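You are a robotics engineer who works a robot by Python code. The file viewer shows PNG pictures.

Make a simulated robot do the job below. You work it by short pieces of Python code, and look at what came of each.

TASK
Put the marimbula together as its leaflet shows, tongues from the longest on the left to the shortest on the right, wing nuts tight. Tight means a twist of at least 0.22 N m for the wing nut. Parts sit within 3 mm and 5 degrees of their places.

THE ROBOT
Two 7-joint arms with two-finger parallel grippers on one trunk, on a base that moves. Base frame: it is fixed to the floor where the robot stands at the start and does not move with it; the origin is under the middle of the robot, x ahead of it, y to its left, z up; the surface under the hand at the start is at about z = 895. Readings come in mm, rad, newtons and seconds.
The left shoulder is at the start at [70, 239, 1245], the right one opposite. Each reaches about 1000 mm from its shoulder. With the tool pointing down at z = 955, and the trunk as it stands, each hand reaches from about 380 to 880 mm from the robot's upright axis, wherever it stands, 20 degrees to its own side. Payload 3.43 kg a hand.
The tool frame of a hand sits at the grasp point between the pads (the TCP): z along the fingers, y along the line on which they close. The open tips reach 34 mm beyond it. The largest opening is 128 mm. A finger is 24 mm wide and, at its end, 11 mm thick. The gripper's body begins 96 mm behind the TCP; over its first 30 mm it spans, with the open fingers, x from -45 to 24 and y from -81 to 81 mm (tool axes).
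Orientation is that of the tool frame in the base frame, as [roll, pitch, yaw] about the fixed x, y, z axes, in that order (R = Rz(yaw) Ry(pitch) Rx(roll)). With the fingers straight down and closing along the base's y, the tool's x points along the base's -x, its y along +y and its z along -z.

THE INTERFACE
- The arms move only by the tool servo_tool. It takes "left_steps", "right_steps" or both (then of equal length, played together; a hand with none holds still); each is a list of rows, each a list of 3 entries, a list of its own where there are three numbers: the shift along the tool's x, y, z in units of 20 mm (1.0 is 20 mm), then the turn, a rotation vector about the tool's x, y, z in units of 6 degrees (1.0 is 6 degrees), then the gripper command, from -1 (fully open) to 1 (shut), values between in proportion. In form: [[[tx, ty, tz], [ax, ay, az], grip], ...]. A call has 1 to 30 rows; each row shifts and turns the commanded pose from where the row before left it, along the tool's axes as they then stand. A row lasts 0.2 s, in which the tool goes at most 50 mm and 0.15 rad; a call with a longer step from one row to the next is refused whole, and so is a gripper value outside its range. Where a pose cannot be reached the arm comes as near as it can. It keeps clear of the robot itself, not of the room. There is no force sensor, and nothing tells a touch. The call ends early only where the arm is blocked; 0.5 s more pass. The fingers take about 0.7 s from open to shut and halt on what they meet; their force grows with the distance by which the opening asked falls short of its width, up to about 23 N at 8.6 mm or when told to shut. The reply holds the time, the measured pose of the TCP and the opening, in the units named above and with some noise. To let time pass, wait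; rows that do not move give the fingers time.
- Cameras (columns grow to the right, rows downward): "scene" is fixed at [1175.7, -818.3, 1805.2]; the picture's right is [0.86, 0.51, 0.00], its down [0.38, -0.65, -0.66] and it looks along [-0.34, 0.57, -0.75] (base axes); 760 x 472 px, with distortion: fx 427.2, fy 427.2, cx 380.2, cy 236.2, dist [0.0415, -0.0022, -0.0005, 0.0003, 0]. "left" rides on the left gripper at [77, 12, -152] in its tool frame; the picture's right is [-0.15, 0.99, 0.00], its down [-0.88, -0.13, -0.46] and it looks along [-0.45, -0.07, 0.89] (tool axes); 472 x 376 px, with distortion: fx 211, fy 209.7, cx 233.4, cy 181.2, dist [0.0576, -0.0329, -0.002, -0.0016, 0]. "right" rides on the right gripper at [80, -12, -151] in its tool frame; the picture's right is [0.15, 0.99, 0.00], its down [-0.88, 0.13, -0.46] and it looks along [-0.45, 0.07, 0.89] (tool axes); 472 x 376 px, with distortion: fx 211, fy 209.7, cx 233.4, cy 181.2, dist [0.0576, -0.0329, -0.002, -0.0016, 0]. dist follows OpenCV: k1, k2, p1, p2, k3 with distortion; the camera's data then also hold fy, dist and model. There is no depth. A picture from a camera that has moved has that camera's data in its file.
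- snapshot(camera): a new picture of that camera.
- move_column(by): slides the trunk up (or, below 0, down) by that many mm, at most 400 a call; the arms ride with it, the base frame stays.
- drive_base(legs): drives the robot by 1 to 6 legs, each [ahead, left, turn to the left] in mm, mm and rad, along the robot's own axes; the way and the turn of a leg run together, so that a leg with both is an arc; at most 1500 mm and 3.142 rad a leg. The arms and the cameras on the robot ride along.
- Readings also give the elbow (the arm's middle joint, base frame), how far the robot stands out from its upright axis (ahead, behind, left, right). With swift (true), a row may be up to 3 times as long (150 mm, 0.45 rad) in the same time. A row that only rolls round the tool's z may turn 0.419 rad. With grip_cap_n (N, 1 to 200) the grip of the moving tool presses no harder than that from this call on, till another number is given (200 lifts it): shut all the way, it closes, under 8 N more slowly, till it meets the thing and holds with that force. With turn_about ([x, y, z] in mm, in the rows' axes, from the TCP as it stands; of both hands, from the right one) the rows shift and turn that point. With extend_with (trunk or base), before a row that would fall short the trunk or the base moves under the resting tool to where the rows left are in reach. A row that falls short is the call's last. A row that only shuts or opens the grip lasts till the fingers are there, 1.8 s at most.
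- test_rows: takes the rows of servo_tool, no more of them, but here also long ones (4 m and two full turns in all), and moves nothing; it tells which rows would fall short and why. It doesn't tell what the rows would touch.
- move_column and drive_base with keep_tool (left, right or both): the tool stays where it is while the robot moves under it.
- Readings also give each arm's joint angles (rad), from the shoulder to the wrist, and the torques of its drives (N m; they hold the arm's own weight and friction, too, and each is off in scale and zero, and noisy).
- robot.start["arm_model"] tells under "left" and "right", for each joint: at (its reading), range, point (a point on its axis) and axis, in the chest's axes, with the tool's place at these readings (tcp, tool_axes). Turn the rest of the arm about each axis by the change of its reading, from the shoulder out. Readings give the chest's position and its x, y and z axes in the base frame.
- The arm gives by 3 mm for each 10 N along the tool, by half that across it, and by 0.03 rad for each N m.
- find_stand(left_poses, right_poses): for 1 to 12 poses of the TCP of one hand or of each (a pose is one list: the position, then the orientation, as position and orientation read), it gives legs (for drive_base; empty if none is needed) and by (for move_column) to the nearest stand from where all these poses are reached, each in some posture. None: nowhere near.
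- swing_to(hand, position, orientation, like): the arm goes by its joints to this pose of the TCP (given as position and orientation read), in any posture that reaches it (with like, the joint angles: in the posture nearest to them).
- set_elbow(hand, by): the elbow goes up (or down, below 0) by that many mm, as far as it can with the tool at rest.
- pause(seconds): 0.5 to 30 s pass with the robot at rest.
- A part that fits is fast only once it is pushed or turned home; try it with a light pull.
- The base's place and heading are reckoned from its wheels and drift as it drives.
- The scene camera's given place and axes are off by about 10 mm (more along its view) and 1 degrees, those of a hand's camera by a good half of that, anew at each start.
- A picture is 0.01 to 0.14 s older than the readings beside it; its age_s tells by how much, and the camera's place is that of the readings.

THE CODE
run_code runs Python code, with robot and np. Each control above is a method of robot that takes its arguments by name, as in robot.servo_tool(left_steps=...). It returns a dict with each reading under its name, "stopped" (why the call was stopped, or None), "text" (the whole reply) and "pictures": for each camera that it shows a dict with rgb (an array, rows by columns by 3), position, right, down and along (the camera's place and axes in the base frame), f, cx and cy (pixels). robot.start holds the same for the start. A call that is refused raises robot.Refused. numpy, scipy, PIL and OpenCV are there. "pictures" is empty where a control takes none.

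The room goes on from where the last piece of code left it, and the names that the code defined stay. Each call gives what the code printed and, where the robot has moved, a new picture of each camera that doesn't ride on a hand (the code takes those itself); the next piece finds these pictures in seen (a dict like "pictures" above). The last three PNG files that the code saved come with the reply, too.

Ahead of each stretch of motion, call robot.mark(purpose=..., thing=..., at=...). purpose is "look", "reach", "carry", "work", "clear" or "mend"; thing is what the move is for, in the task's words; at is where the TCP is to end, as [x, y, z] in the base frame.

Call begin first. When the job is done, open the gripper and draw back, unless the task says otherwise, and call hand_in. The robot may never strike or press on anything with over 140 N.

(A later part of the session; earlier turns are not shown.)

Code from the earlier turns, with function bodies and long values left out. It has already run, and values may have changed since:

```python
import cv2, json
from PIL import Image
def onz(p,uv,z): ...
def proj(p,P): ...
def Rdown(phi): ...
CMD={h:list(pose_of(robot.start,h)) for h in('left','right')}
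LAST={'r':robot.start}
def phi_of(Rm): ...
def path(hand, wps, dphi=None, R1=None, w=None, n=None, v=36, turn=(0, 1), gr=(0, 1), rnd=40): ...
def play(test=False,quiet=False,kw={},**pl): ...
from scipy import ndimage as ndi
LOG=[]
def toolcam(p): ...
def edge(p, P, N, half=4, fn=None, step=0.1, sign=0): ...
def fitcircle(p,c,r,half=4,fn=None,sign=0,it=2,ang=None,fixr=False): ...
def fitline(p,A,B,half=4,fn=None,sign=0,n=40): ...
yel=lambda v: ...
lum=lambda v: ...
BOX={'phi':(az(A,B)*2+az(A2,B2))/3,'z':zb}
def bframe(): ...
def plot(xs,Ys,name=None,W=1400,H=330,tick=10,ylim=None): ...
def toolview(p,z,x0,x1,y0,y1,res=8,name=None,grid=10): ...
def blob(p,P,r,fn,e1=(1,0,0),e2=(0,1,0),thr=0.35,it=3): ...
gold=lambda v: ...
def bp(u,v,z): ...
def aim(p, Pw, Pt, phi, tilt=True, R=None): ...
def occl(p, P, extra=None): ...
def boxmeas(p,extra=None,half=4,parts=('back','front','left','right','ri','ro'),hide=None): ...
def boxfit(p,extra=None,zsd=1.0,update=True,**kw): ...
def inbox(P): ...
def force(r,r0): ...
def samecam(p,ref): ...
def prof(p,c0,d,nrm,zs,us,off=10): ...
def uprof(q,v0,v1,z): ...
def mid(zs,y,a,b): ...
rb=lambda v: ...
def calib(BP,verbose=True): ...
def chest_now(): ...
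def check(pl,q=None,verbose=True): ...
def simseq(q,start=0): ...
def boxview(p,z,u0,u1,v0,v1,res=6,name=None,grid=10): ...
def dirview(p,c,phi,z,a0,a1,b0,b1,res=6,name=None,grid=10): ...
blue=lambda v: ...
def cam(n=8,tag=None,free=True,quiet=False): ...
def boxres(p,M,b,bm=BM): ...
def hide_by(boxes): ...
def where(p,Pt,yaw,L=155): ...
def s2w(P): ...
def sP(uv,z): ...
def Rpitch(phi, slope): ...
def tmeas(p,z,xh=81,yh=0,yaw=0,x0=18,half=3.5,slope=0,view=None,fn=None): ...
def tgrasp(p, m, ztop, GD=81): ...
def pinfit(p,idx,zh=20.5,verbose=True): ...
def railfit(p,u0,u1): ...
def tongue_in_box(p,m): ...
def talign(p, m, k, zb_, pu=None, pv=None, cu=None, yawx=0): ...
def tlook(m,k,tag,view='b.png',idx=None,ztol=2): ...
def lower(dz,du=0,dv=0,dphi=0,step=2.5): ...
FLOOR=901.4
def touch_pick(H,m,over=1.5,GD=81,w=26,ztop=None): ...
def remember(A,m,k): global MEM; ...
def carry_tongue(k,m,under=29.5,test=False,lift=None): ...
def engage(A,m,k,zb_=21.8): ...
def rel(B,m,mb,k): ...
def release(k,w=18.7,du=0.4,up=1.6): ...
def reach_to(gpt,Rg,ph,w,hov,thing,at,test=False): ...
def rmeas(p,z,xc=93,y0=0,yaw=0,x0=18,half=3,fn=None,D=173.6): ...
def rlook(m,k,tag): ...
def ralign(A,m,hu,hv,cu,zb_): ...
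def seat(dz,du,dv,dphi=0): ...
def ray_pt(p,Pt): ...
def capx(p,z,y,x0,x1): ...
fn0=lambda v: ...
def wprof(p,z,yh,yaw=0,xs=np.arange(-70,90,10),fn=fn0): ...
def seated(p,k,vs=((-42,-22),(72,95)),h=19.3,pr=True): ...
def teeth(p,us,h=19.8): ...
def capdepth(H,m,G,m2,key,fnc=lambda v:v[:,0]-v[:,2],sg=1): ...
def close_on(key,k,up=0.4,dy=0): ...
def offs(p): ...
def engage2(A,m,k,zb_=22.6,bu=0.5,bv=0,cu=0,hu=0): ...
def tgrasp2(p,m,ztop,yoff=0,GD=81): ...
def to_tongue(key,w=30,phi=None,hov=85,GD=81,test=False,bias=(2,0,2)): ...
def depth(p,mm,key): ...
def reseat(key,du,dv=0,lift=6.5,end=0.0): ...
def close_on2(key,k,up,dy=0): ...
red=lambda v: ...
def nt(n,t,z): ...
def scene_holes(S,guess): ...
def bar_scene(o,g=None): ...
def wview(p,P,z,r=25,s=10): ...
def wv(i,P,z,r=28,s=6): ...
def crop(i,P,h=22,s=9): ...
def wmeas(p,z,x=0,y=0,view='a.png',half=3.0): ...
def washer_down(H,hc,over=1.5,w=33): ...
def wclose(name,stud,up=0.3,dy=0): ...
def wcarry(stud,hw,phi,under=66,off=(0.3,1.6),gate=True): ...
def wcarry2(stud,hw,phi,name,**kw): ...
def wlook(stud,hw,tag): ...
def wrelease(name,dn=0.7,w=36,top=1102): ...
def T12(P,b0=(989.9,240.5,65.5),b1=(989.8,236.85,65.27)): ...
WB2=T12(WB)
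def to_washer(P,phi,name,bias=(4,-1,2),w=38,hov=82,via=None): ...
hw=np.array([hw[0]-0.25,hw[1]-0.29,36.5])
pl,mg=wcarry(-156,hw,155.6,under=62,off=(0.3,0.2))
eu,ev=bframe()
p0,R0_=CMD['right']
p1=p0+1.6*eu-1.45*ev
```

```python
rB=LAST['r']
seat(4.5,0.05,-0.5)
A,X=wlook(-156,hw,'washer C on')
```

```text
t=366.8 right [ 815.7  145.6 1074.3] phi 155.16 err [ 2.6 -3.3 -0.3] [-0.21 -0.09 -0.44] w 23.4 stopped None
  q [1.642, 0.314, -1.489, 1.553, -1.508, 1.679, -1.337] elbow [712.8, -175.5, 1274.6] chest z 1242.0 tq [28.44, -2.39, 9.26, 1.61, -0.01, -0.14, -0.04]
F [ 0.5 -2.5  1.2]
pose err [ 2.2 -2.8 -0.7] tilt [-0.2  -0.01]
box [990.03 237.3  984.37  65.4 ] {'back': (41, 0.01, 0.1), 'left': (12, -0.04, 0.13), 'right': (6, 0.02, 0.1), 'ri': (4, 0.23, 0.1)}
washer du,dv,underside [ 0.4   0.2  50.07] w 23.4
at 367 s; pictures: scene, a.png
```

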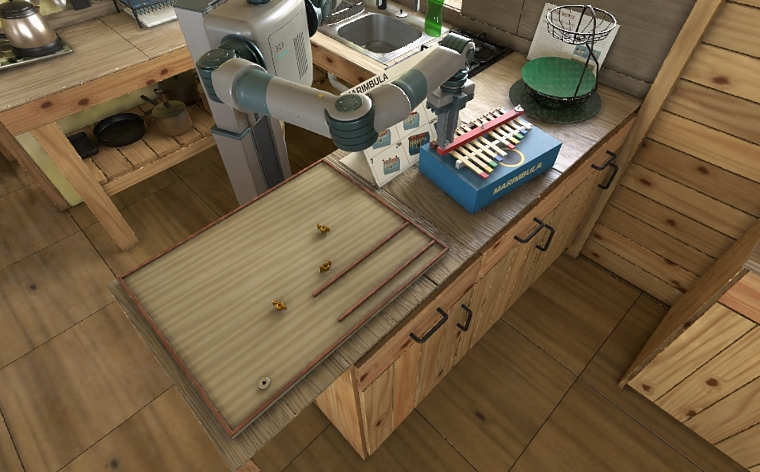

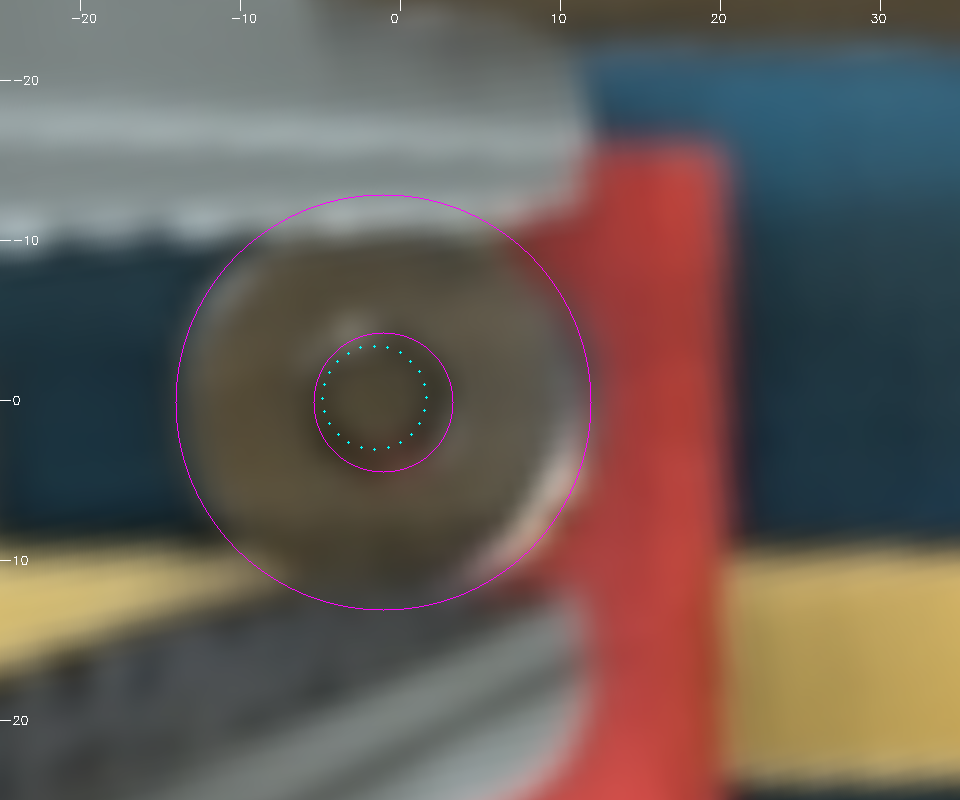

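```python
eu,ev=bframe(); p0,R0_=CMD['right']; p1=p0-0.3*eu
r=play(right=([(p1-[0,0,z],R0_) for z in(2,5.5,9,11.8,13.2)],[1.]*5)); F=force(r,rB); print('F',F)
A,X=wlook(-156,hw,'washer C down')
if X[2]<38.2 and F[2]<8:
    Rw=wrelease('washer (left stud)',dn=max(0,X[2]-36.6))
    boxview(Rw,BOX['z']+39,-156-30,-156+30,-25,25,14,'c.png')
```

```text
t=368.1 right [ 814.9  146.5 1060.2] phi 155.16 err [ 1.9 -2.1 -1.2] [-0.23 -0.02 -0.44] w 23.4 stopped None
  q [1.623, 0.318, -1.497, 1.564, -1.525, 1.662, -1.332] elbow [713.1, -178.0, 1266.8] chest z 1242.0 tq [27.19, -2.08, 9.34, 2.17, 0.61, -0.11, -0.02]
F [ 2.6 -1.8  2. ]
pose err [ 1.3 -3.2 -1.4] tilt [-0.27 -0.06]
box [989.36 236.7  983.8   65.38] {'back': (39, -0.01, 0.09), 'left': (11, -0.01, 0.17), 'right': (4, -0.0, 0.13)}
washer du,dv,underside [ 0.15  0.05 36.73] w 23.4
t=370.2 right [ 813.9  146.2 1101.8] phi 154.99 err [ 0.9 -2.4 -0.2] [-0.15 -0.12 -0.62] w 35.8 stopped None
  q [1.676, 0.309, -1.466, 1.543, -1.478, 1.712, -1.337] elbow [712.1, -175.4, 1289.8] chest z 1242.0 tq [29.19, -1.36, 9.57, 0.5, -0.02, 0.29, -0.02]
pose err [ 0.6 -2.7 -0.2] tilt [-0.16 -0.06]
box [989.75 236.64 985.02  65.27] {'back': (46, 0.02, 0.11), 'left': (13, -0.05, 0.13), 'right': (12, 0.03, 0.18), 'ri': (4, 0.3, 0.05)}
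at 370 s; pictures: scene, a.png, c.png
```

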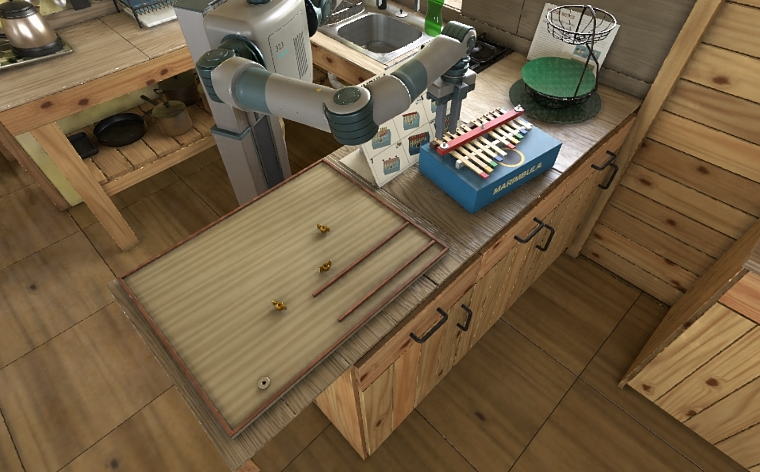

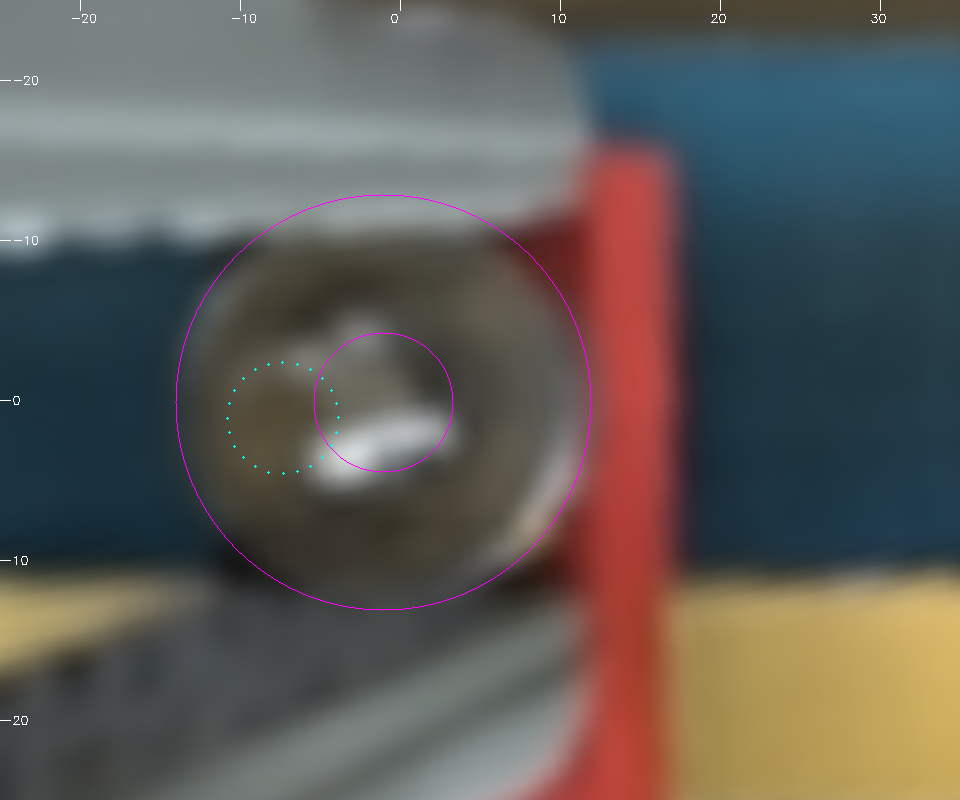

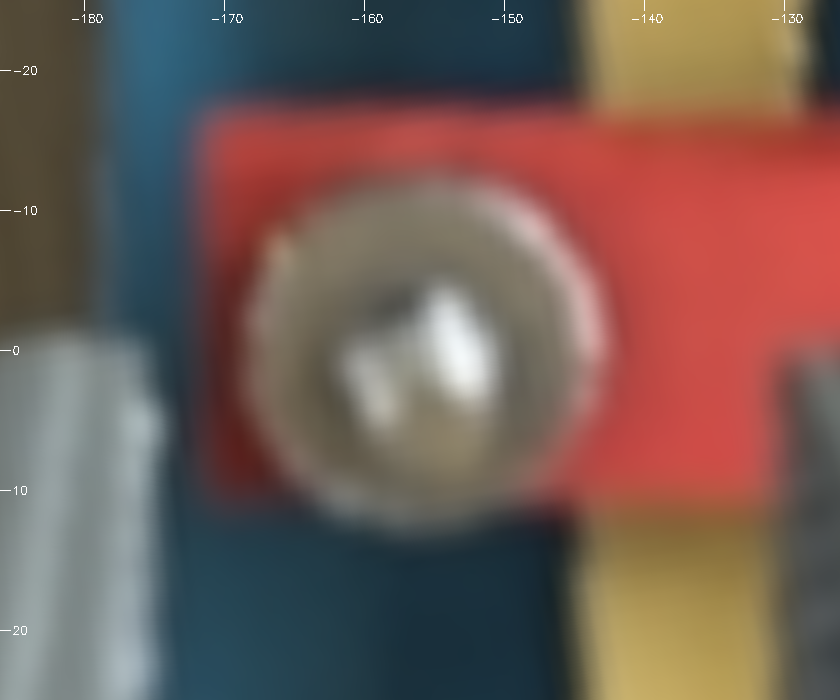

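```python
BOX.update(ring=np.array([989.7,236.8,983.8]),z=983.8,phi=65.33)
res=to_washer(WB2,75,'washer (middle stud)',bias=(5,1,2),w=36,via=[bp(-300,20,1085)])
if res:
    H,hc=res
    if abs(hc[0])<8 and abs(hc[1])<6:
        G,hc2=washer_down(H,hc,over=1.8,w=31)
        if G['tool'][0][2]<942.3 and abs(hc2[0])<4 and abs(hc2[1])<3:
            Gg,hw=wclose('washer (middle stud)',0,up=0.0,dy=0.5*(hc2[1]-0.3))
```

```text
rows 25 end q [ 1.5   1.4  -1.53  1.02 -1.56  1.54 -1.57] margin J6 0.30 max step 0.13 elbow z 1234.0 1286.0
t=376.3 right [ 754.9 -645.8  987.4] phi 74.83 err [-5.7 -2.1 -1. ] [ 0.07 -0.17 -0.17] w 35.8 stopped None
  q [1.407, 1.419, -1.426, 1.047, -1.583, 1.541, -1.557] elbow [435.6, -529.2, 1234.8] chest z 1245.0 tq [12.89, 3.18, 8.23, 1.99, -0.15, 0.15, 0.05]
pose err [-6.2 -3.  -0.8] tilt [ 0.08 -0.13]
[ 2.1  0.5 83.2]
hole [ 1.8  -1.41 83.24] 3.39
rows 6 end q [ 1.32  1.39 -1.46  1.02 -1.54  1.44 -1.56] margin J6 0.47 max step 0.03 elbow z 1220.0 1229.0
t=378.0 right [ 755.2 -643.4  941.2] phi 74.77 err [-4.4 -2.   1.3] [-0.07  0.19 -0.23] w 31.4 stopped None
  q [1.312, 1.403, -1.45, 1.033, -1.543, 1.436, -1.555] elbow [434.3, -527.0, 1221.0] chest z 1245.1 tq [11.51, 5.04, 6.46, 1.63, 0.05, 0.14, -0.06]
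pose err [-4.7 -2.8  0.7] tilt [-0.18  0.25]
F [2.8 0.6 1.8] held back 1.5 tcp z 940.6
hole [-0.08  0.14 36.5 ] 3.51
t=378.8 right [ 754.8 -643.1  941.6] phi 74.66 err [-4.7 -1.7  1.7] [-0.1   0.08 -0.34] w 22.9 stopped None
  q [1.312, 1.403, -1.45, 1.035, -1.543, 1.435, -1.553] elbow [434.3, -527.0, 1221.0] chest z 1245.0 tq [10.66, 5.2, 6.73, 1.58, 0.16, 0.31, -0.06]
pose err [-4.5 -2.6  0.8] tilt [-0.2   0.15]
hole [-0.24  0.3  36.5 ] 3.36
at 379 s; pictures: scene, a.png, c.png
```

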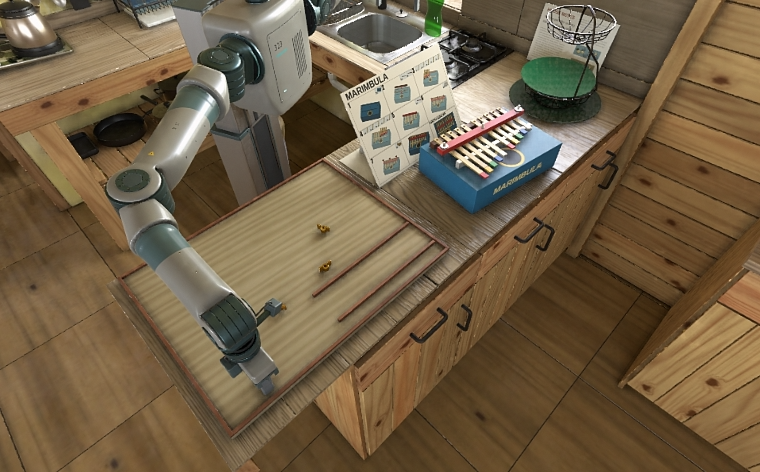

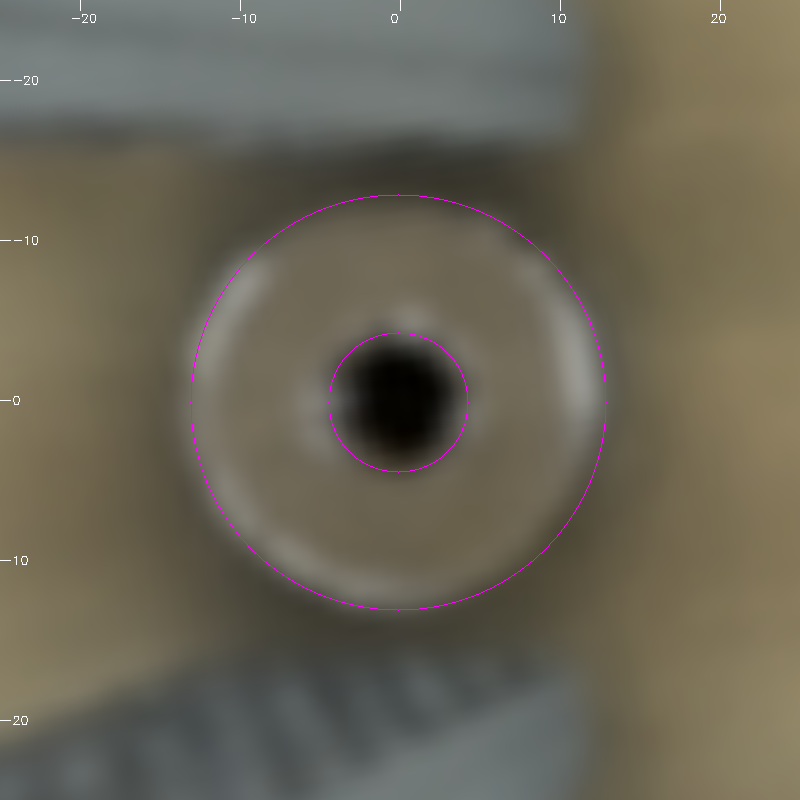

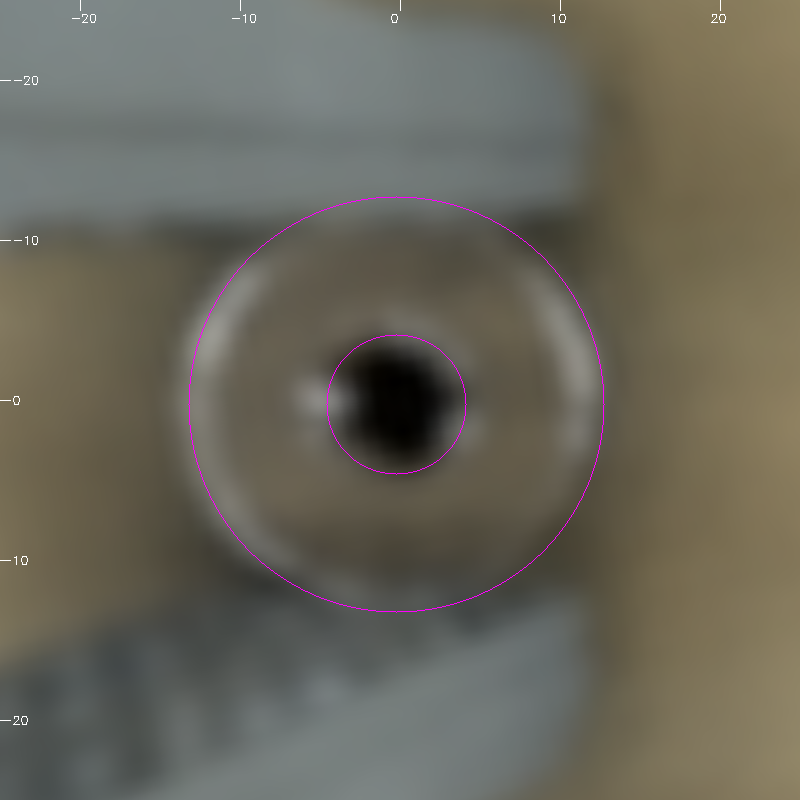

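```python
hw=np.array([hw[0]-0.2,0.12,36.5])
pl,mg=wcarry(0,hw,155.6,under=60.5,off=(-1.3,2.9))
if mg>0.08:
    r=play(right=pl); A,X=wlook(0,hw,'washer B over')
```

```text
rows 31 end q [ 1.63 -0.12 -1.44  0.83 -1.61  1.71 -1.63] margin J6 0.22 max step 0.18 elbow z 1223.0 1288.0
t=386.8 right [ 880.3  286.3 1084.9] phi 155.04 err [ 2.2 -3.1  0.1] [ 0.08  0.09 -0.56] w 22.9 stopped None
  q [1.656, -0.101, -1.475, 0.871, -1.562, 1.688, -1.609] elbow [695.7, -0.3, 1282.8] chest z 1242.4 tq [30.97, 0.28, 6.8, 1.62, -0.15, 0.11, -0.03]
pose err [ 2.  -3.  -0.4] tilt [0.11 0.12]
box [989.82 236.92 984.02  65.17] {'back': (57, -0.02, 0.14), 'left': (27, 0.02, 0.13), 'right': (26, -0.0, 0.1), 'ri': (4, -0.21, 0.11)}
washer du,dv,underside [-1.09  0.   60.91] w 22.9
at 387 s; pictures: scene, a.png
```

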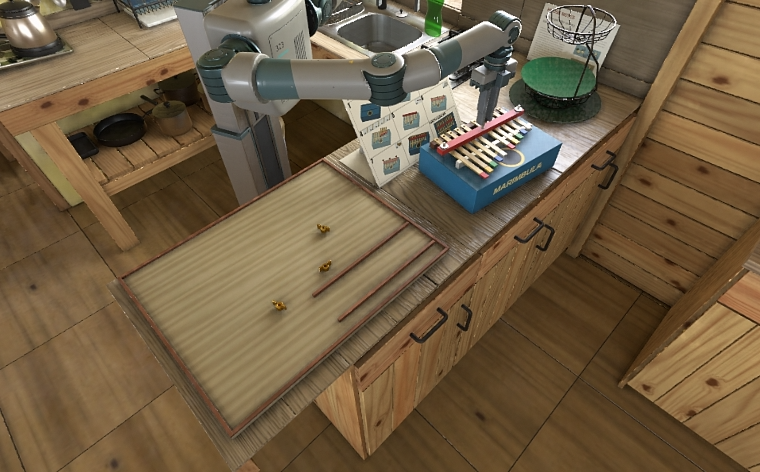

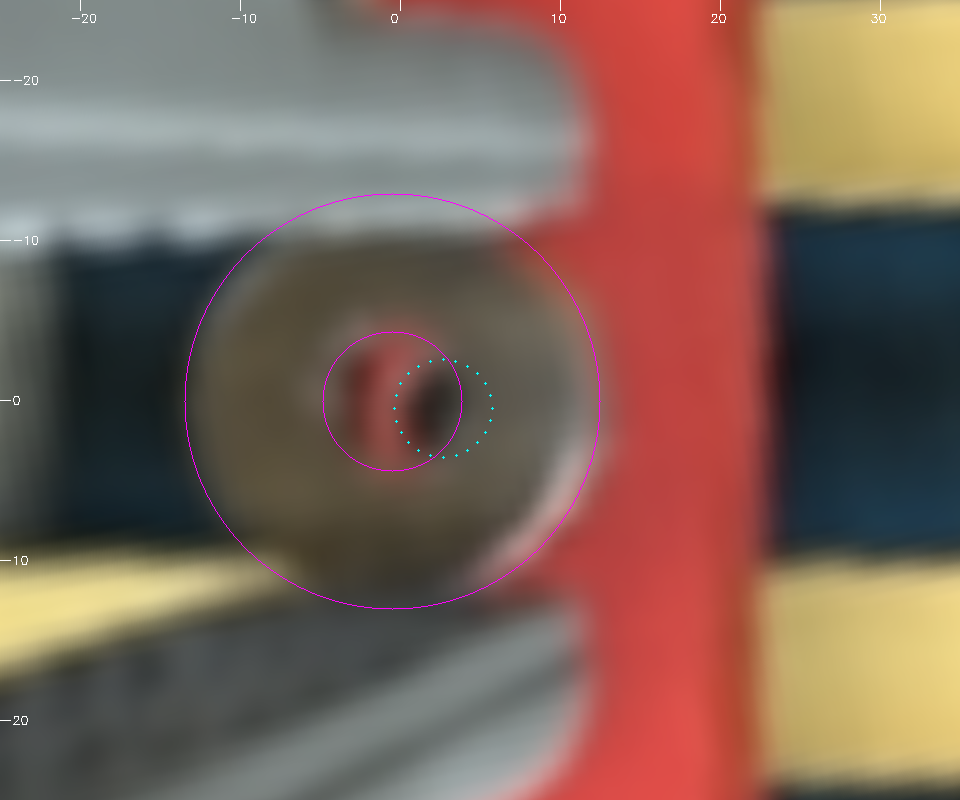

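```python
eu,ev=bframe(); p0,R0_=CMD['right']; p1=p0+0.8*eu-0.15*ev
r=play(right=([(p1-[0,0,z],R0_) for z in(1.2,3.6,5.4)],[1.]*3))
A,X=wlook(0,hw,'washer B above')
```

```text
t=387.7 right [ 878.9  287.6 1078.1] phi 155.04 err [ 0.6 -2.5 -1.3] [ 0.08  0.09 -0.56] w 22.9 stopped None
  q [1.649, -0.105, -1.478, 0.867, -1.566, 1.681, -1.611] elbow [693.6, -0.1, 1280.3] chest z 1242.3 tq [31.22, 0.13, 6.2, 1.55, -0.18, 0.11, 0.04]
pose err [ 0.8 -3.1 -0.7] tilt [0.07 0.12]
box [988.81 236.17 983.72  65.15] {'back': (57, -0.01, 0.13), 'left': (26, 0.01, 0.18), 'right': (25, -0.01, 0.1)}
washer du,dv,underside [ 0.25 -0.56 55.48] w 22.9
at 388 s; pictures: scene, a.png
```

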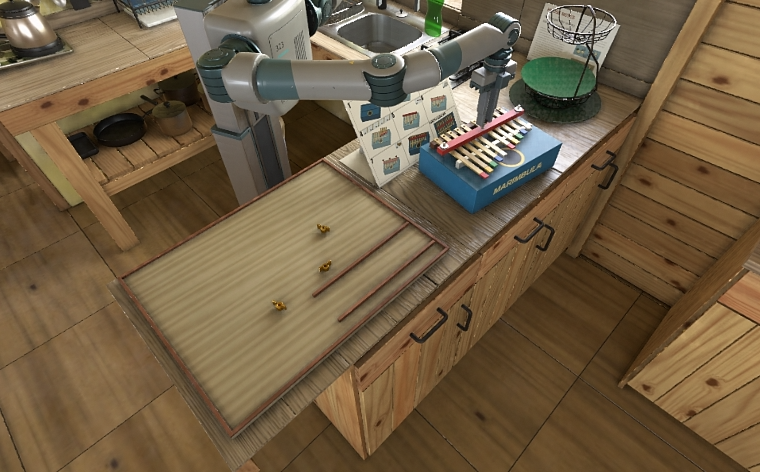

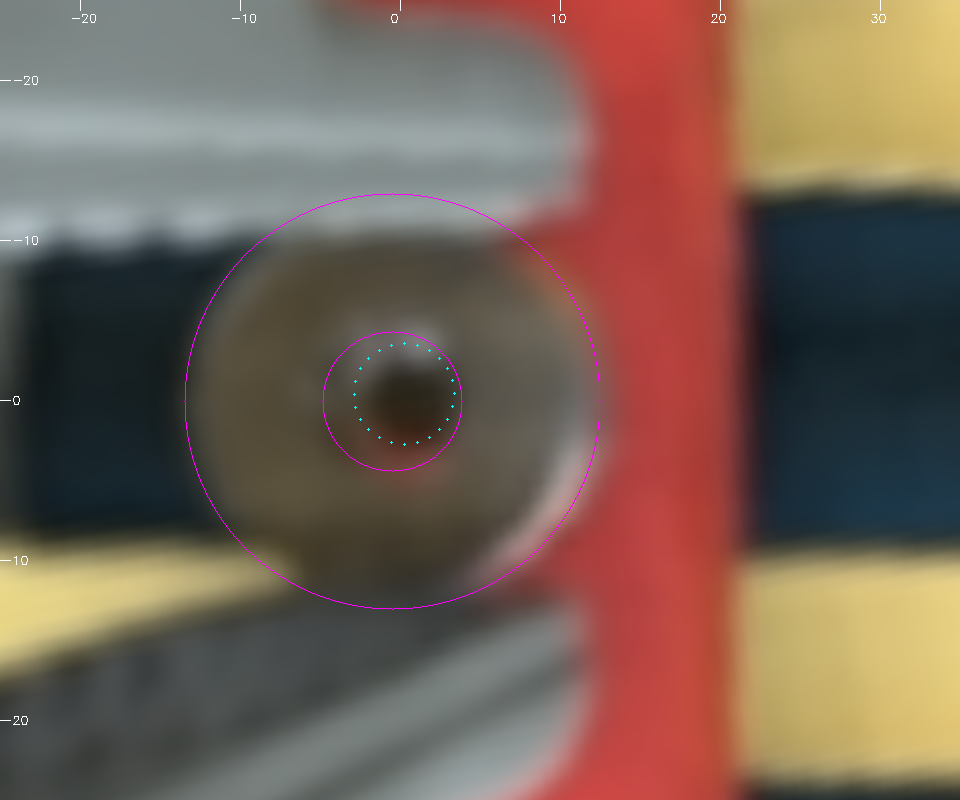

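```python
rB=LAST['r']
r=seat(5.3,-0.1,0.3); F=force(r,rB)
A,X=wlook(0,hw,'washer B on')
if X[2]<51.6 and F[2]<3.5:
    eu,ev=bframe(); p0,R0_=CMD['right']; dz=X[2]-36.8
    r=play(right=([(p0-[0,0,z*dz],R0_) for z in(.15,.42,.68,.89,1)],[1.]*5)); F=force(r,rB); print('F',F)
    A,X=wlook(0,hw,'washer B down')
    if X[2]<38.2 and F[2]<8:
        Rw=wrelease('washer (middle stud)',dn=max(0,X[2]-36.6))
        boxview(Rw,BOX['z']+39,-30,30,-25,25,14,'c.png')
```

```text
t=388.8 right [ 879.8  288.2 1077.2] phi 155.27 err [ 1.3 -1.7  3.1] [ 0.32 -0.08 -0.33] w 22.9 stopped None
  q [1.646, -0.101, -1.48, 0.871, -1.567, 1.676, -1.609] elbow [697.2, -1.2, 1277.6] chest z 1242.6 tq [26.28, 0.27, 4.72, 1.41, -0.17, 0.42, 0.06]
F [0.6 0.7 7.2]
pose err [ 0.9 -2.3  3. ] tilt [ 0.3  -0.03]
box [989.7  237.28 983.62  65.32] {'back': (57, -0.0, 0.12), 'left': (25, -0.0, 0.14), 'right': (25, -0.01, 0.19)}
washer du,dv,underside [-0.01 -0.77 53.97] w 22.9
at 389 s; pictures: scene, a.png
```

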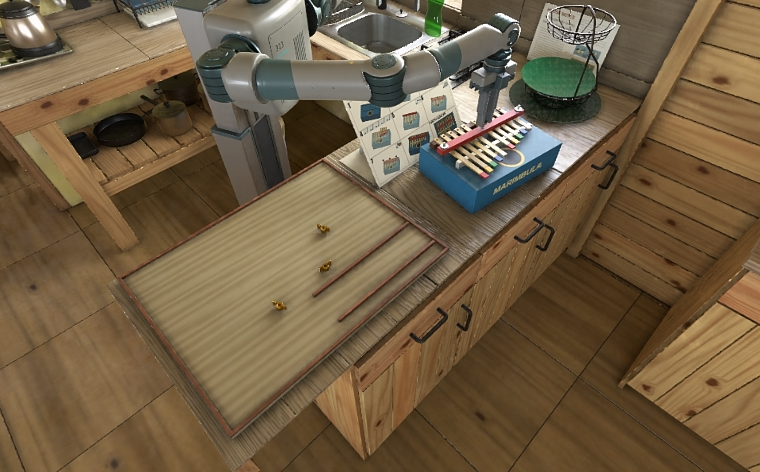

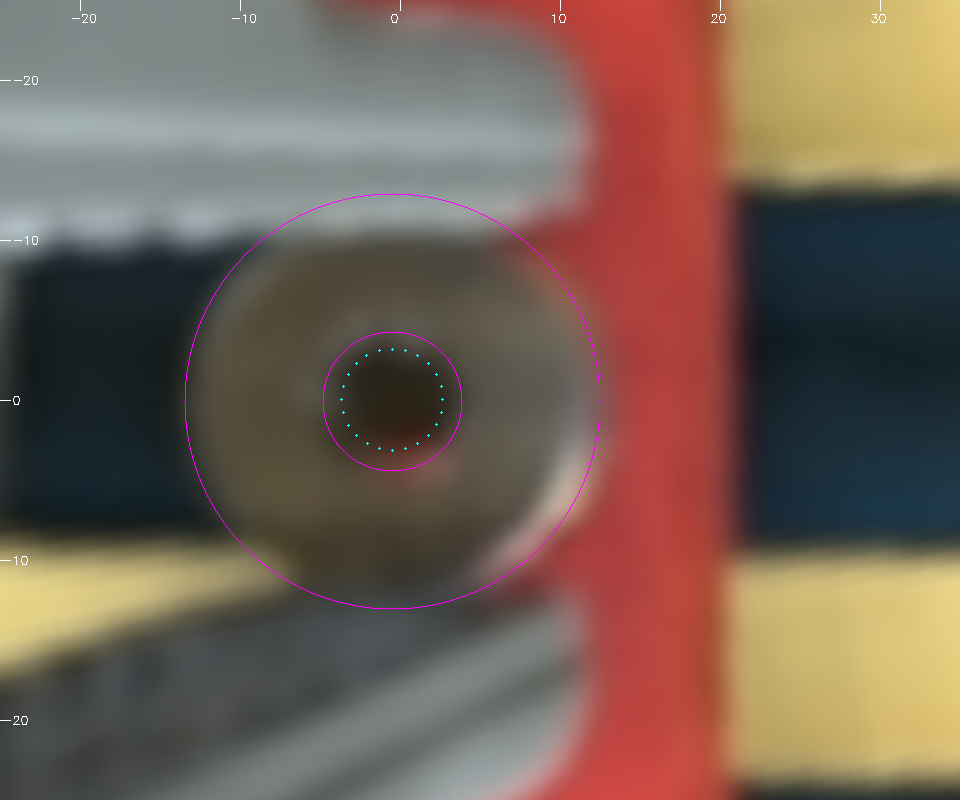

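```python
eu,ev=bframe(); p0,R0_=CMD['right']; p1=p0-0.35*eu+0.8*ev
r=play(right=([(p0+[0,0,1.8],R0_),(p1+[0,0,2.2],R0_),(p1+[0,0,1.6],R0_),(p1+[0,0,0.3],R0_)],[1.]*4)); F=force(r,rB); print('F',F)
A,X=wlook(0,hw,'washer B on')
if X[2]<52 and F[2]<3.5:
    eu,ev=bframe(); p0,R0_=CMD['right']; dz=X[2]-36.8
    r=play(right=([(p0-[0,0,z*dz],R0_) for z in(.15,.42,.68,.89,1)],[1.]*5)); F=force(r,rB); print('F',F)
    A,X=wlook(0,hw,'washer B down')
    if X[2]<38.2 and F[2]<8:
        Rw=wrelease('washer (middle stud)',dn=max(0,X[2]-36.6))
        boxview(Rw,BOX['z']+39,-30,30,-25,25,14,'c.png')
```

```text
t=389.9 right [ 882.3  285.7 1074.3] phi 155.27 err [ 3.2 -3.6 -0.1] [ 0.23  0.02 -0.33] w 22.9 stopped None
  q [1.642, -0.099, -1.482, 0.874, -1.569, 1.676, -1.609] elbow [698.3, -3.6, 1277.4] chest z 1242.7 tq [30.85, -0.34, 6.74, 1.74, -0.13, 0.23, 0.07]
F [ 0.7 -0.5  0.1]
pose err [ 2.2 -3.6 -0.6] tilt [0.13 0.02]
box [990.52 236.7  983.77  65.34] {'back': (57, 0.01, 0.12), 'left': (25, 0.05, 0.2), 'right': (25, -0.0, 0.12)}
washer du,dv,underside [-0.84  0.75 50.56] w 22.9
t=391.1 right [ 879.7  286.5 1062. ] phi 155.21 err [ 0.6 -2.8  1.4] [ 0.02  0.12 -0.39] w 22.9 stopped None
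  q [1.625, -0.098, -1.491, 0.88, -1.576, 1.66, -1.606] elbow [695.1, -1.6, 1270.3] chest z 1242.8 tq [29.58, -0.13, 6.16, 1.57, 0.06, 0.26, -0.04]
F [ 0.8 -0.1  2. ]
pose err [ 1.  -3.2  0.8] tilt [0.06 0.12]
box [989.06 236.25 984.46  65.29] {'back': (57, -0.01, 0.12), 'left': (24, -0.01, 0.08), 'right': (23, -0.01, 0.11)}
washer du,dv,underside [-0.14  0.56 37.49] w 22.9
t=393.1 right [ 882.1  287.  1100.9] phi 155.21 err [ 3.  -2.3 -1.1] [ 0.02  0.12 -0.39] w 35.9 stopped None
  q [1.681, -0.113, -1.468, 0.838, -1.548, 1.707, -1.627] elbow [693.9, 4.0, 1292.7] chest z 1242.7 tq [31.81, 0.48, 7.54, 1.69, -0.01, 0.23, -0.06]
pose err [ 2.7 -2.  -1.3] tilt [0.08 0.15]
box [990.43 236.84 983.07  65.32] {'back': (57, -0.03, 0.1), 'left': (30, 0.03, 0.14), 'right': (29, -0.06, 0.14), 'ri': (7, -0.34, 0.16), 'ro': (4, 0.36, 0.04)}
at 393 s; pictures: scene, a.png, c.png
```

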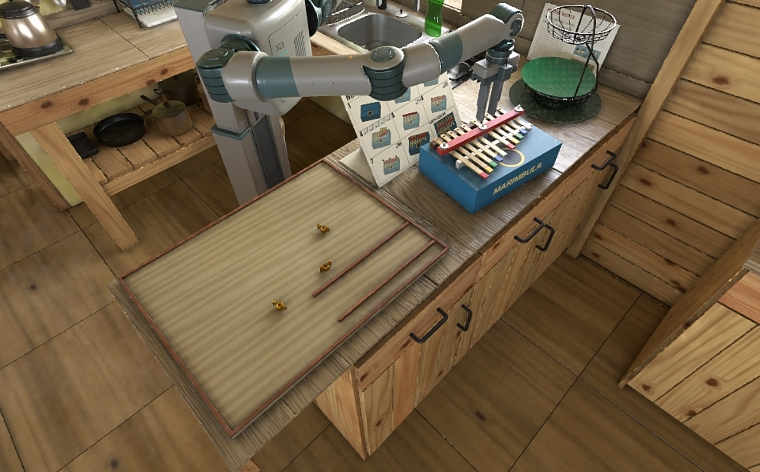

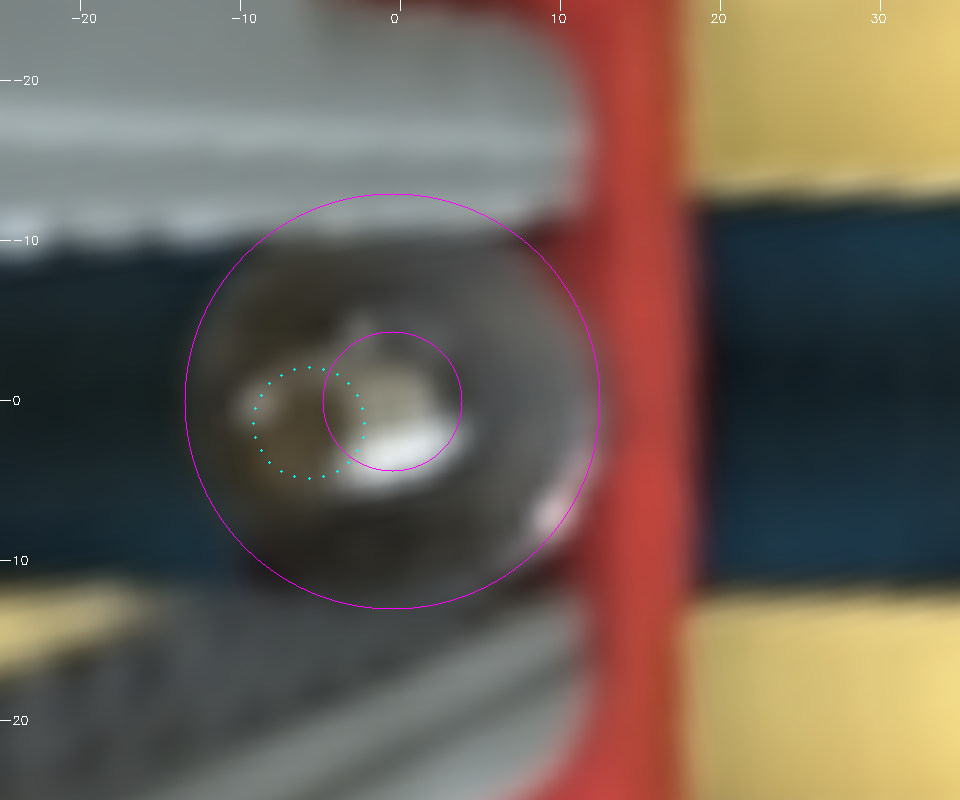

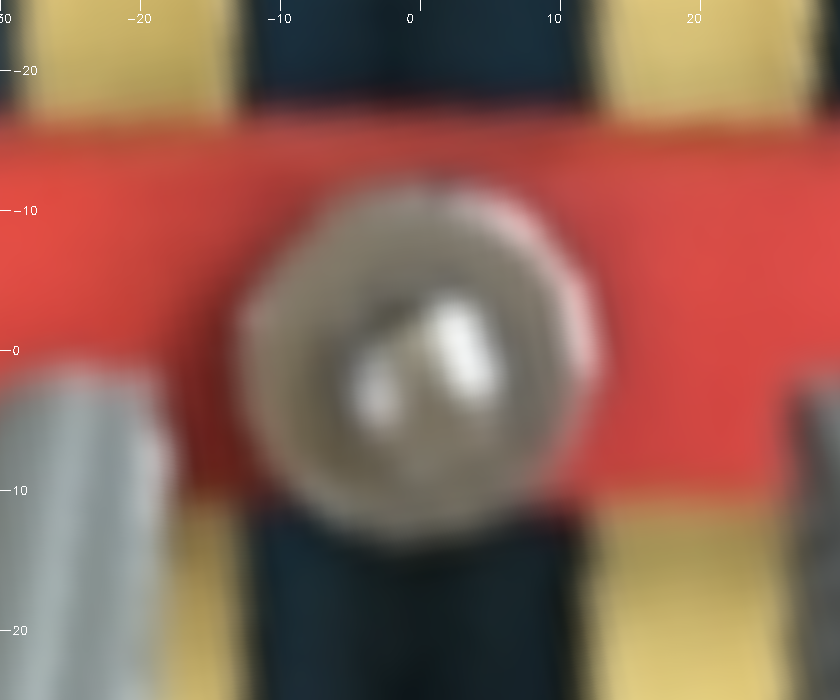

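```python
rows=[]
for i,p in enumerate(LOG):
    if 'box' in p and 29<=i<=135 and p['tool'][0][2]<1100:
        b=p['box']; a=np.radians(b[3]); eu_=np.array([np.cos(a),np.sin(a)]); ev_=np.array([np.sin(a),-np.cos(a)]); P=b[:2]-60*eu_-110*ev_
        u=(p['tool'][0][:2]-(b[:2]-120*ev_))@eu_
        if -140<u<-15 and abs(p['r']['robot x, y, heading'][1]-254.2)<1: rows.append((i,phi_of(p['tool'][1]),*P,b[2]))
rows=np.array(rows)
for lo,hi in((-40,0),(50,80),(140,170)):
    s=rows[(rows[:,1]>lo)&(rows[:,1]<hi)]; print(len(s),s[:,1:].mean(0).round(2),s[:,2:].std(0).round(2))
Am=[];bm=[]
for _,ph,x,y,z in rows:
    R_=Rdown(ph)[:2,:2]; Am+= [np.r_[1,0,R_[0]],np.r_[0,1,R_[1]]]; bm+=[x,y]
sol=np.linalg.lstsq(np.array(Am),np.array(bm),rcond=None)[0]; print(sol)
print([T12(np.r_[x,y,913]).round(1) for x,y in((620.3,-215.6),(701,-322.5),(667.7,-474.7))])
```

```text
8 [-24.92 863.17 235.01 984.26] [0.36 0.25 0.28]
8 [ 65.54 863.6  231.43 983.28] [0.45 0.47 0.39]
19 [155.21 865.99 233.61 983.85] [0.45 0.54 0.55]
[864.397 234.028  -1.843   0.151]
[array([ 618.4, -217.8,  913. ]), array([ 698.6, -325. ,  913. ]), array([ 664.7, -477.1,  913. ])]
at 393 s; pictures: none, as the robot has not moved
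```

```python
ND=dict(R=9.,H=12.,r2=19.5,z1=10.,z2=22.,t=2.,r1=7.)
def nut_parts(c,th,d=ND,up=1):
    # c: centre of the base; returns convex parts as point sets
    a=np.radians(np.arange(0,360,12)); ex=np.array([np.cos(np.radians(th)),np.sin(np.radians(th)),0]); ey=np.array([-ex[1],ex[0],0]); ez=np.array([0,0,up*1.]); c=np.array(c,float)
    ring=np.cos(a)[:,None]*ex+np.sin(a)[:,None]*ey
    P=[np.vstack([c+d['R']*ring+z*ez for z in(0.4,d['H']-0.4)])]
    for s in(-1,1): P.append(np.array([c+s*r_*ex+t*ey+z*ez for r_ in(d['r1'],d['r2']) for t in(-d['t'],d['t']) for z in(d['z1'],d['z2'])]))
    return P
def nut_sil(p,parts,x0,y0,w,h,ss=8,blur=0.8):
    m=np.zeros((h*ss,w*ss),np.uint8)
    for P in parts:
        uv=(proj(p,P)-[x0,y0]+0.5)*ss-0.5; hull=cv2.convexHull(uv.astype(np.float32))[:,0]
        cv2.fillConvexPoly(m,np.round(hull*16).astype(np.int32),255,cv2.LINE_AA,4)
    return ndi.gaussian_filter(m.reshape(h,ss,w,ss).mean((1,3))/255.,blur)
def nut_score(p,x0,y0,w,h):
    v=p['rgb'][y0:y0+h,x0:x0+w].astype(float); return (v[...,1]-v[...,2])/(v.sum(-1)+25)
def nut_win(p,c,up=1,r=30):
    uv=proj(p,np.array([c])+[0,0,12*up])[0]; x0,y0=int(max(0,uv[0]-r)),int(max(0,uv[1]-r)); return x0,y0,min(2*r,472-x0),min(2*r,376-y0)
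obs=[(64,(667.7,-474.7),5),(63,(667.7,-474.7),5),(104,(620.3,-215.6),7),(103,(620.3,-215.6),7),(115,(620.3,-215.6),7),(104,(701,-322.5),70),(72,(701,-322.5),70),(117,(701,-322.5),70),(71,(701,-322.5),70)]
keys=['R','H','r2','z1','z2','t']
wins=[nut_win(LOG[i],np.r_[c,FLOOR]) for i,c,_ in obs]; ims=[np.clip((nut_score(LOG[i],*w_)-0.11)/0.11,0,1) for (i,c,_),w_ in zip(obs,wins)]
def resid(x):
    d=dict(ND); d.update(zip(keys,x[:6])); out=[]
    for j,((i,c,th),w_,im) in enumerate(zip(obs,wins,ims)):
        q=x[6+3*j:9+3*j]; out.append((nut_sil(LOG[i],nut_parts([c[0]+q[0],c[1]+q[1],FLOOR],th+q[2]*3,d),*w_,ss=6)-im).ravel())
    return np.concatenate(out)
def gn(f,x,it=6,h=0.3,lam=1e-2):
    x=np.array(x,float)
    for _ in range(it):
        r_=f(x); J=np.array([(f(x+h*e)-f(x-h*e))/(2*h) for e in np.eye(len(x))]).T; w=1/(1+(r_/0.5)**2)
        x-=np.clip(np.linalg.solve((J.T*w)@J+lam*np.eye(len(x)),(J.T*w)@r_),-2,2)
    return x
x=gn(resid,np.r_[[ND[k_] for k_ in keys],np.zeros(3*len(obs))],it=7); print(dict(zip(keys,x[:6].round(2)))); print(x[6:].reshape(-1,3).round(2))
d=dict(ND); d.update(zip(keys,x[:6])); tiles=[]
for j,((i,c,th),w_,im) in enumerate(zip(obs,wins,ims)):
    q=x[6+3*j:9+3*j]; s=nut_sil(LOG[i],nut_parts([c[0]+q[0],c[1]+q[1],FLOOR],th+q[2]*3,d),*w_)
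    t=np.zeros((60,60,3)); t[:s.shape[0],:s.shape[1]]=np.dstack([im,s,s]); tiles.append(t)
Image.fromarray((np.vstack([np.hstack(tiles[a:a+3]) for a in(0,3,6)])*255).astype('uint8')).resize((900,900),Image.BICUBIC).save('a.png')
```

```text
{'R': np.float64(8.47), 'H': np.float64(11.72), 'r2': np.float64(18.11), 'z1': np.float64(4.18), 'z2': np.float64(20.76), 't': np.float64(0.6)}
[[ 0.01 -0.49 -0.46]
 [-0.22  0.09 -0.38]
 [ 1.36 -0.49  1.14]
 [-0.16  0.11  0.9 ]
 [-0.31  0.09  0.79]
 [ 1.05 -1.47  0.1 ]
 [-1.65  1.49  0.39]
 [-0.11 -0.74  0.09]
 [-0.22  2.66  0.6 ]]
at 393 s; pictures: a.png
```

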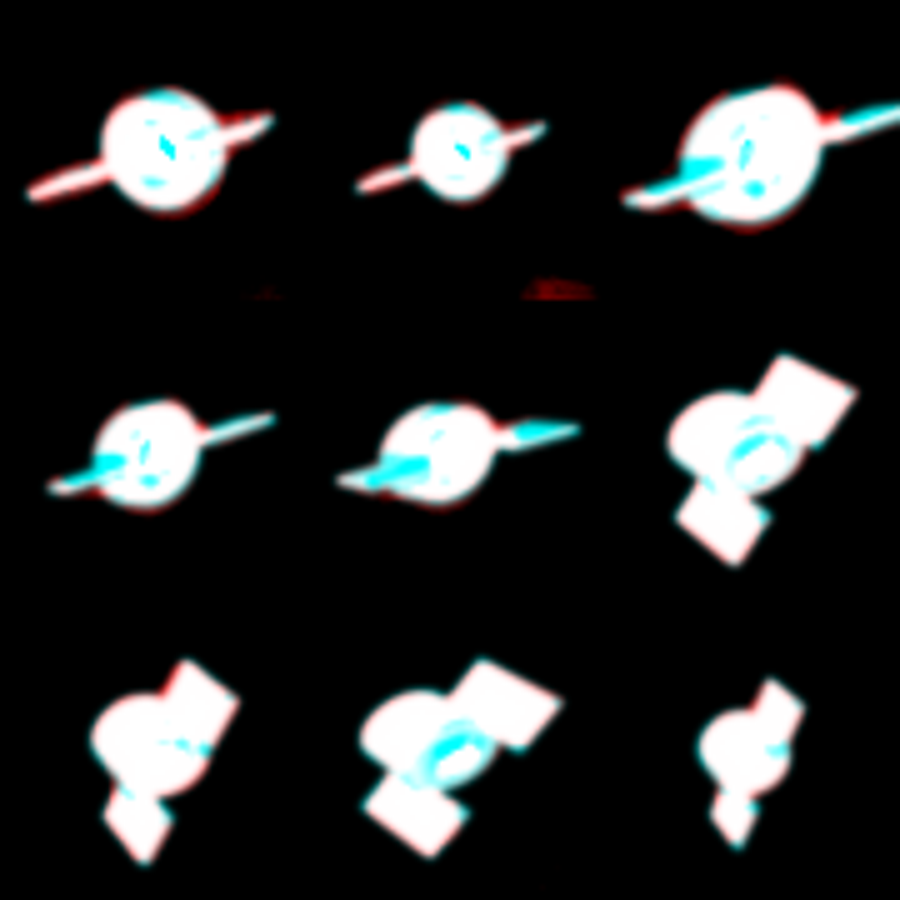

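```python
ND=dict(R=8.7,H=11.9,r2=18.5,z1=4.2,z2=21.3,t=1.3,r1=7.)
def nutfit(p,zb_,x=0,y=0,th=0,view='a.png',mask=None,fitz=False,lo=0.11,sc=0.11):
    # in tool axes (z down): base of the nut at z=zb_
    T=toolcam(p); w_=nut_win(T,[x,y,zb_],up=-1,r=30); im=np.clip((nut_score(p,*w_)-lo)/sc,0,1); W=np.ones_like(im) if mask is None else mask(T,w_)
    f=lambda q:((nut_sil(T,nut_parts([q[0],q[1],zb_],q[2]*3,ND,-1),*w_)-im)*W).ravel()
    q=gn(f,[x,y,th/3],it=7,h=0.25); out=np.array([q[0],q[1],q[2]*3]); print('nut in tool: x %.2f y %.2f angle %.1f (base at z %.1f)'%(*out,zb_))
    if view: nutview(p,zb_,*out,name=view)
    return out
def nutview(p,zb_,x,y,th,name='a.png',s=15,R_=30):
    T=toolcam(p); zt=zb_-12; im=np.ascontiguousarray(toolview(p,zt,-R_,R_,-R_*0.8,R_*0.8,s)); a=np.radians(np.arange(0,360,10)); ex=np.array([np.cos(np.radians(th)),np.sin(np.radians(th)),0]); ey=np.array([-ex[1],ex[0],0]); c=np.array([x,y,0])
    Q=[c+r_*(np.cos(b)*ex+np.sin(b)*ey)+[0,0,z] for r_,z in((9,zt),(4,zt)) for b in a]+[c+9*(np.cos(b)*ex+np.sin(b)*ey)+[0,0,zb_] for b in a if abs(np.cos(b+np.radians(th))-1)<0.8]
    for sg in(-1,1):
        Q+=[c+sg*r_*ex+t*ey+[0,0,zb_-22] for r_ in np.linspace(7,19,7) for t in(-1.8,1.8)]
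    for x_,y_,_ in onz(T,proj(T,np.array(Q)),zt): cv2.circle(im,(int((x_+R_)*s),int((y_+R_*0.8)*s)),1,(0,255,255),-1)
    Image.fromarray(im).save(name)
NUT=[T12(np.r_[x_,y_,FLOOR]) for x_,y_ in((620.3,-215.6),(700.6,-322.3),(667.7,-474.9))]; NPH=[9.5,70.8,3.5]
def to_nut(P,phi,name,bias=(4,1,1),w=34,hov=90,via=None):
    p0,R0_=CMD['right']; ub=inbox(p0)[0]
    wps=([np.r_[p0[:2],1108]] if p0[2]<1098 else [])+([bp(min(-230,ub-80),20,1106)] if via is None else via)+[P+[0,0,hov]+bias]
    pl=path('right',wps,dphi=phi-phi_of(R0_) if abs(phi)<400 else 0,w=w,turn=(0.05,0.95),gr=(0.15,0.8),rnd=45); tr,mg=check(pl)
    if mg<0.08: print('not moved'); return None
    robot.mark(purpose='reach',thing=name,at=[float(x) for x in P+[0,0,43]])
    r=play(right=pl); H=cam(12,tag=name+' hover'); Pe,Re=H['tool']; ht=Re.T@(P-Pe); print(ht.round(1))
    return H,nutfit(H,ht[2],ht[0],ht[1]),ht[2]
res=to_nut(NUT[2],NPH[2]+0.3,'wing nut (middle stud)')
if res: H,q,zb_=res
```

```text
rows 25 end q [ 1.5   1.66 -1.54  1.85 -1.57  1.54  0.25] margin J6 0.27 max step 0.17 elbow z 1238.0 1289.0
t=399.3 right [ 664.7 -477.8  989.6] phi 3.44 err [-4.  -1.5 -2.8] [ 0.08  0.12 -0.36] w 34.2 stopped None
  q [1.4, 1.658, -1.457, 1.859, -1.574, 1.513, 0.265] elbow [333.9, -551.5, 1248.2] chest z 1243.4 tq [6.89, 2.9, 9.42, 1.59, -0.15, 0.23, 0.0]
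pose err [-3.3 -1.9 -2.1] tilt [0.05 0.08]
[-0.6 -0.8 88.9]
nut in tool: x -1.55 y -1.58 angle -1.6 (base at z 88.9)
at 399 s; pictures: scene, a.png
```

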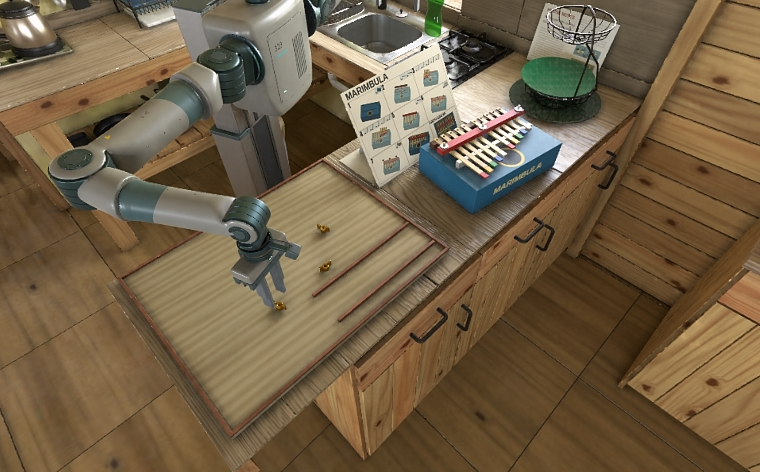

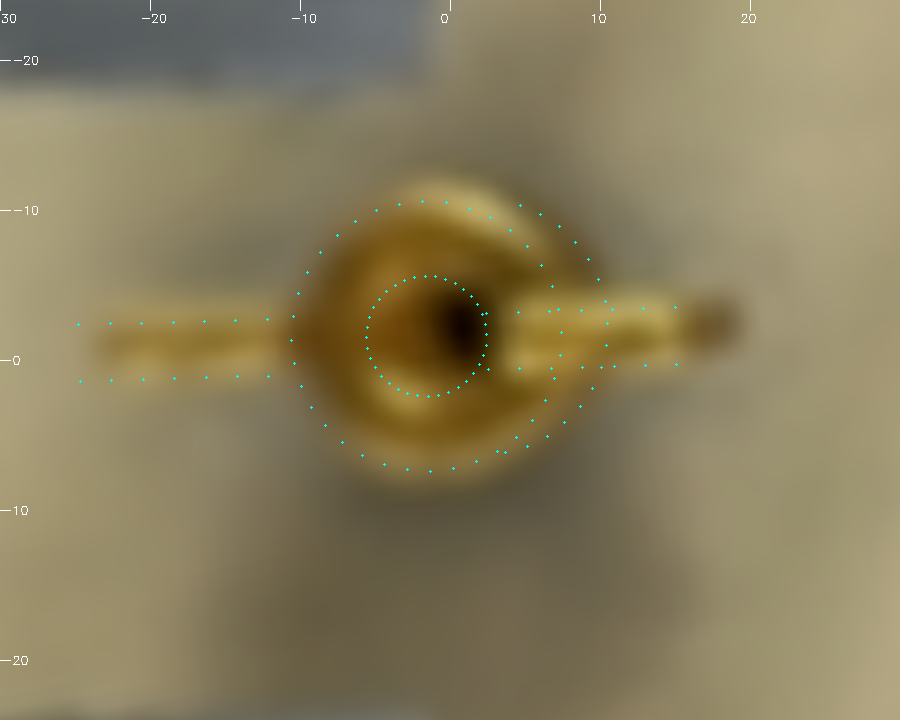

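```python
AX=np.array([-1.7,0.15])
def nut_down(H,q,zb_,w=27,zbase=43.0):
    Pe,Re=H['tool']; Pw=Pe+Re@[q[0],q[1]-0.3,zb_]
    pos,Rm=aim(H,Pw,[AX[0],AX[1],zbase],phi_of(Re)-q[2]); r0=LAST['r']
    pl=path('right',[pos+[0,0,25],pos],R1=Rm,v=15,w=w,turn=(0,0.5),rnd=10); tr,mg=check(pl)
    if mg<0.05: print('not moved'); return None
    r=play(right=pl); print('F',force(r,r0))
    G=cam(12,tag='nut pre'); Pe,Re=G['tool']; z=(Pe[2]-FLOOR); return G,nutfit(G,z,AX[0],AX[1]),z
G,q2,z2=nut_down(H,q,zb_)
```

```text
rows 6 end q [ 1.35  1.63 -1.52  1.84 -1.6   1.4   0.24] margin J6 0.49 max step 0.03 elbow z 1240.0 1243.0
t=400.9 right [ 666.5 -475.5  947.3] phi 5.33 err [-2.1 -1.4  0.8] [ 0.1   0.49 -0.1 ] w 27.4 stopped None
  q [1.33, 1.644, -1.511, 1.852, -1.602, 1.396, 0.243] elbow [343.2, -552.3, 1242.5] chest z 1243.4 tq [7.15, 4.4, 8.79, 1.75, -0.14, 0.07, -0.02]
F [ 2.2  0.5 -1.4]
pose err [-3.  -2.3  0.7] tilt [0.   0.35]
nut in tool: x -1.64 y 0.96 angle 0.4 (base at z 45.8)
at 401 s; pictures: scene, a.png
```

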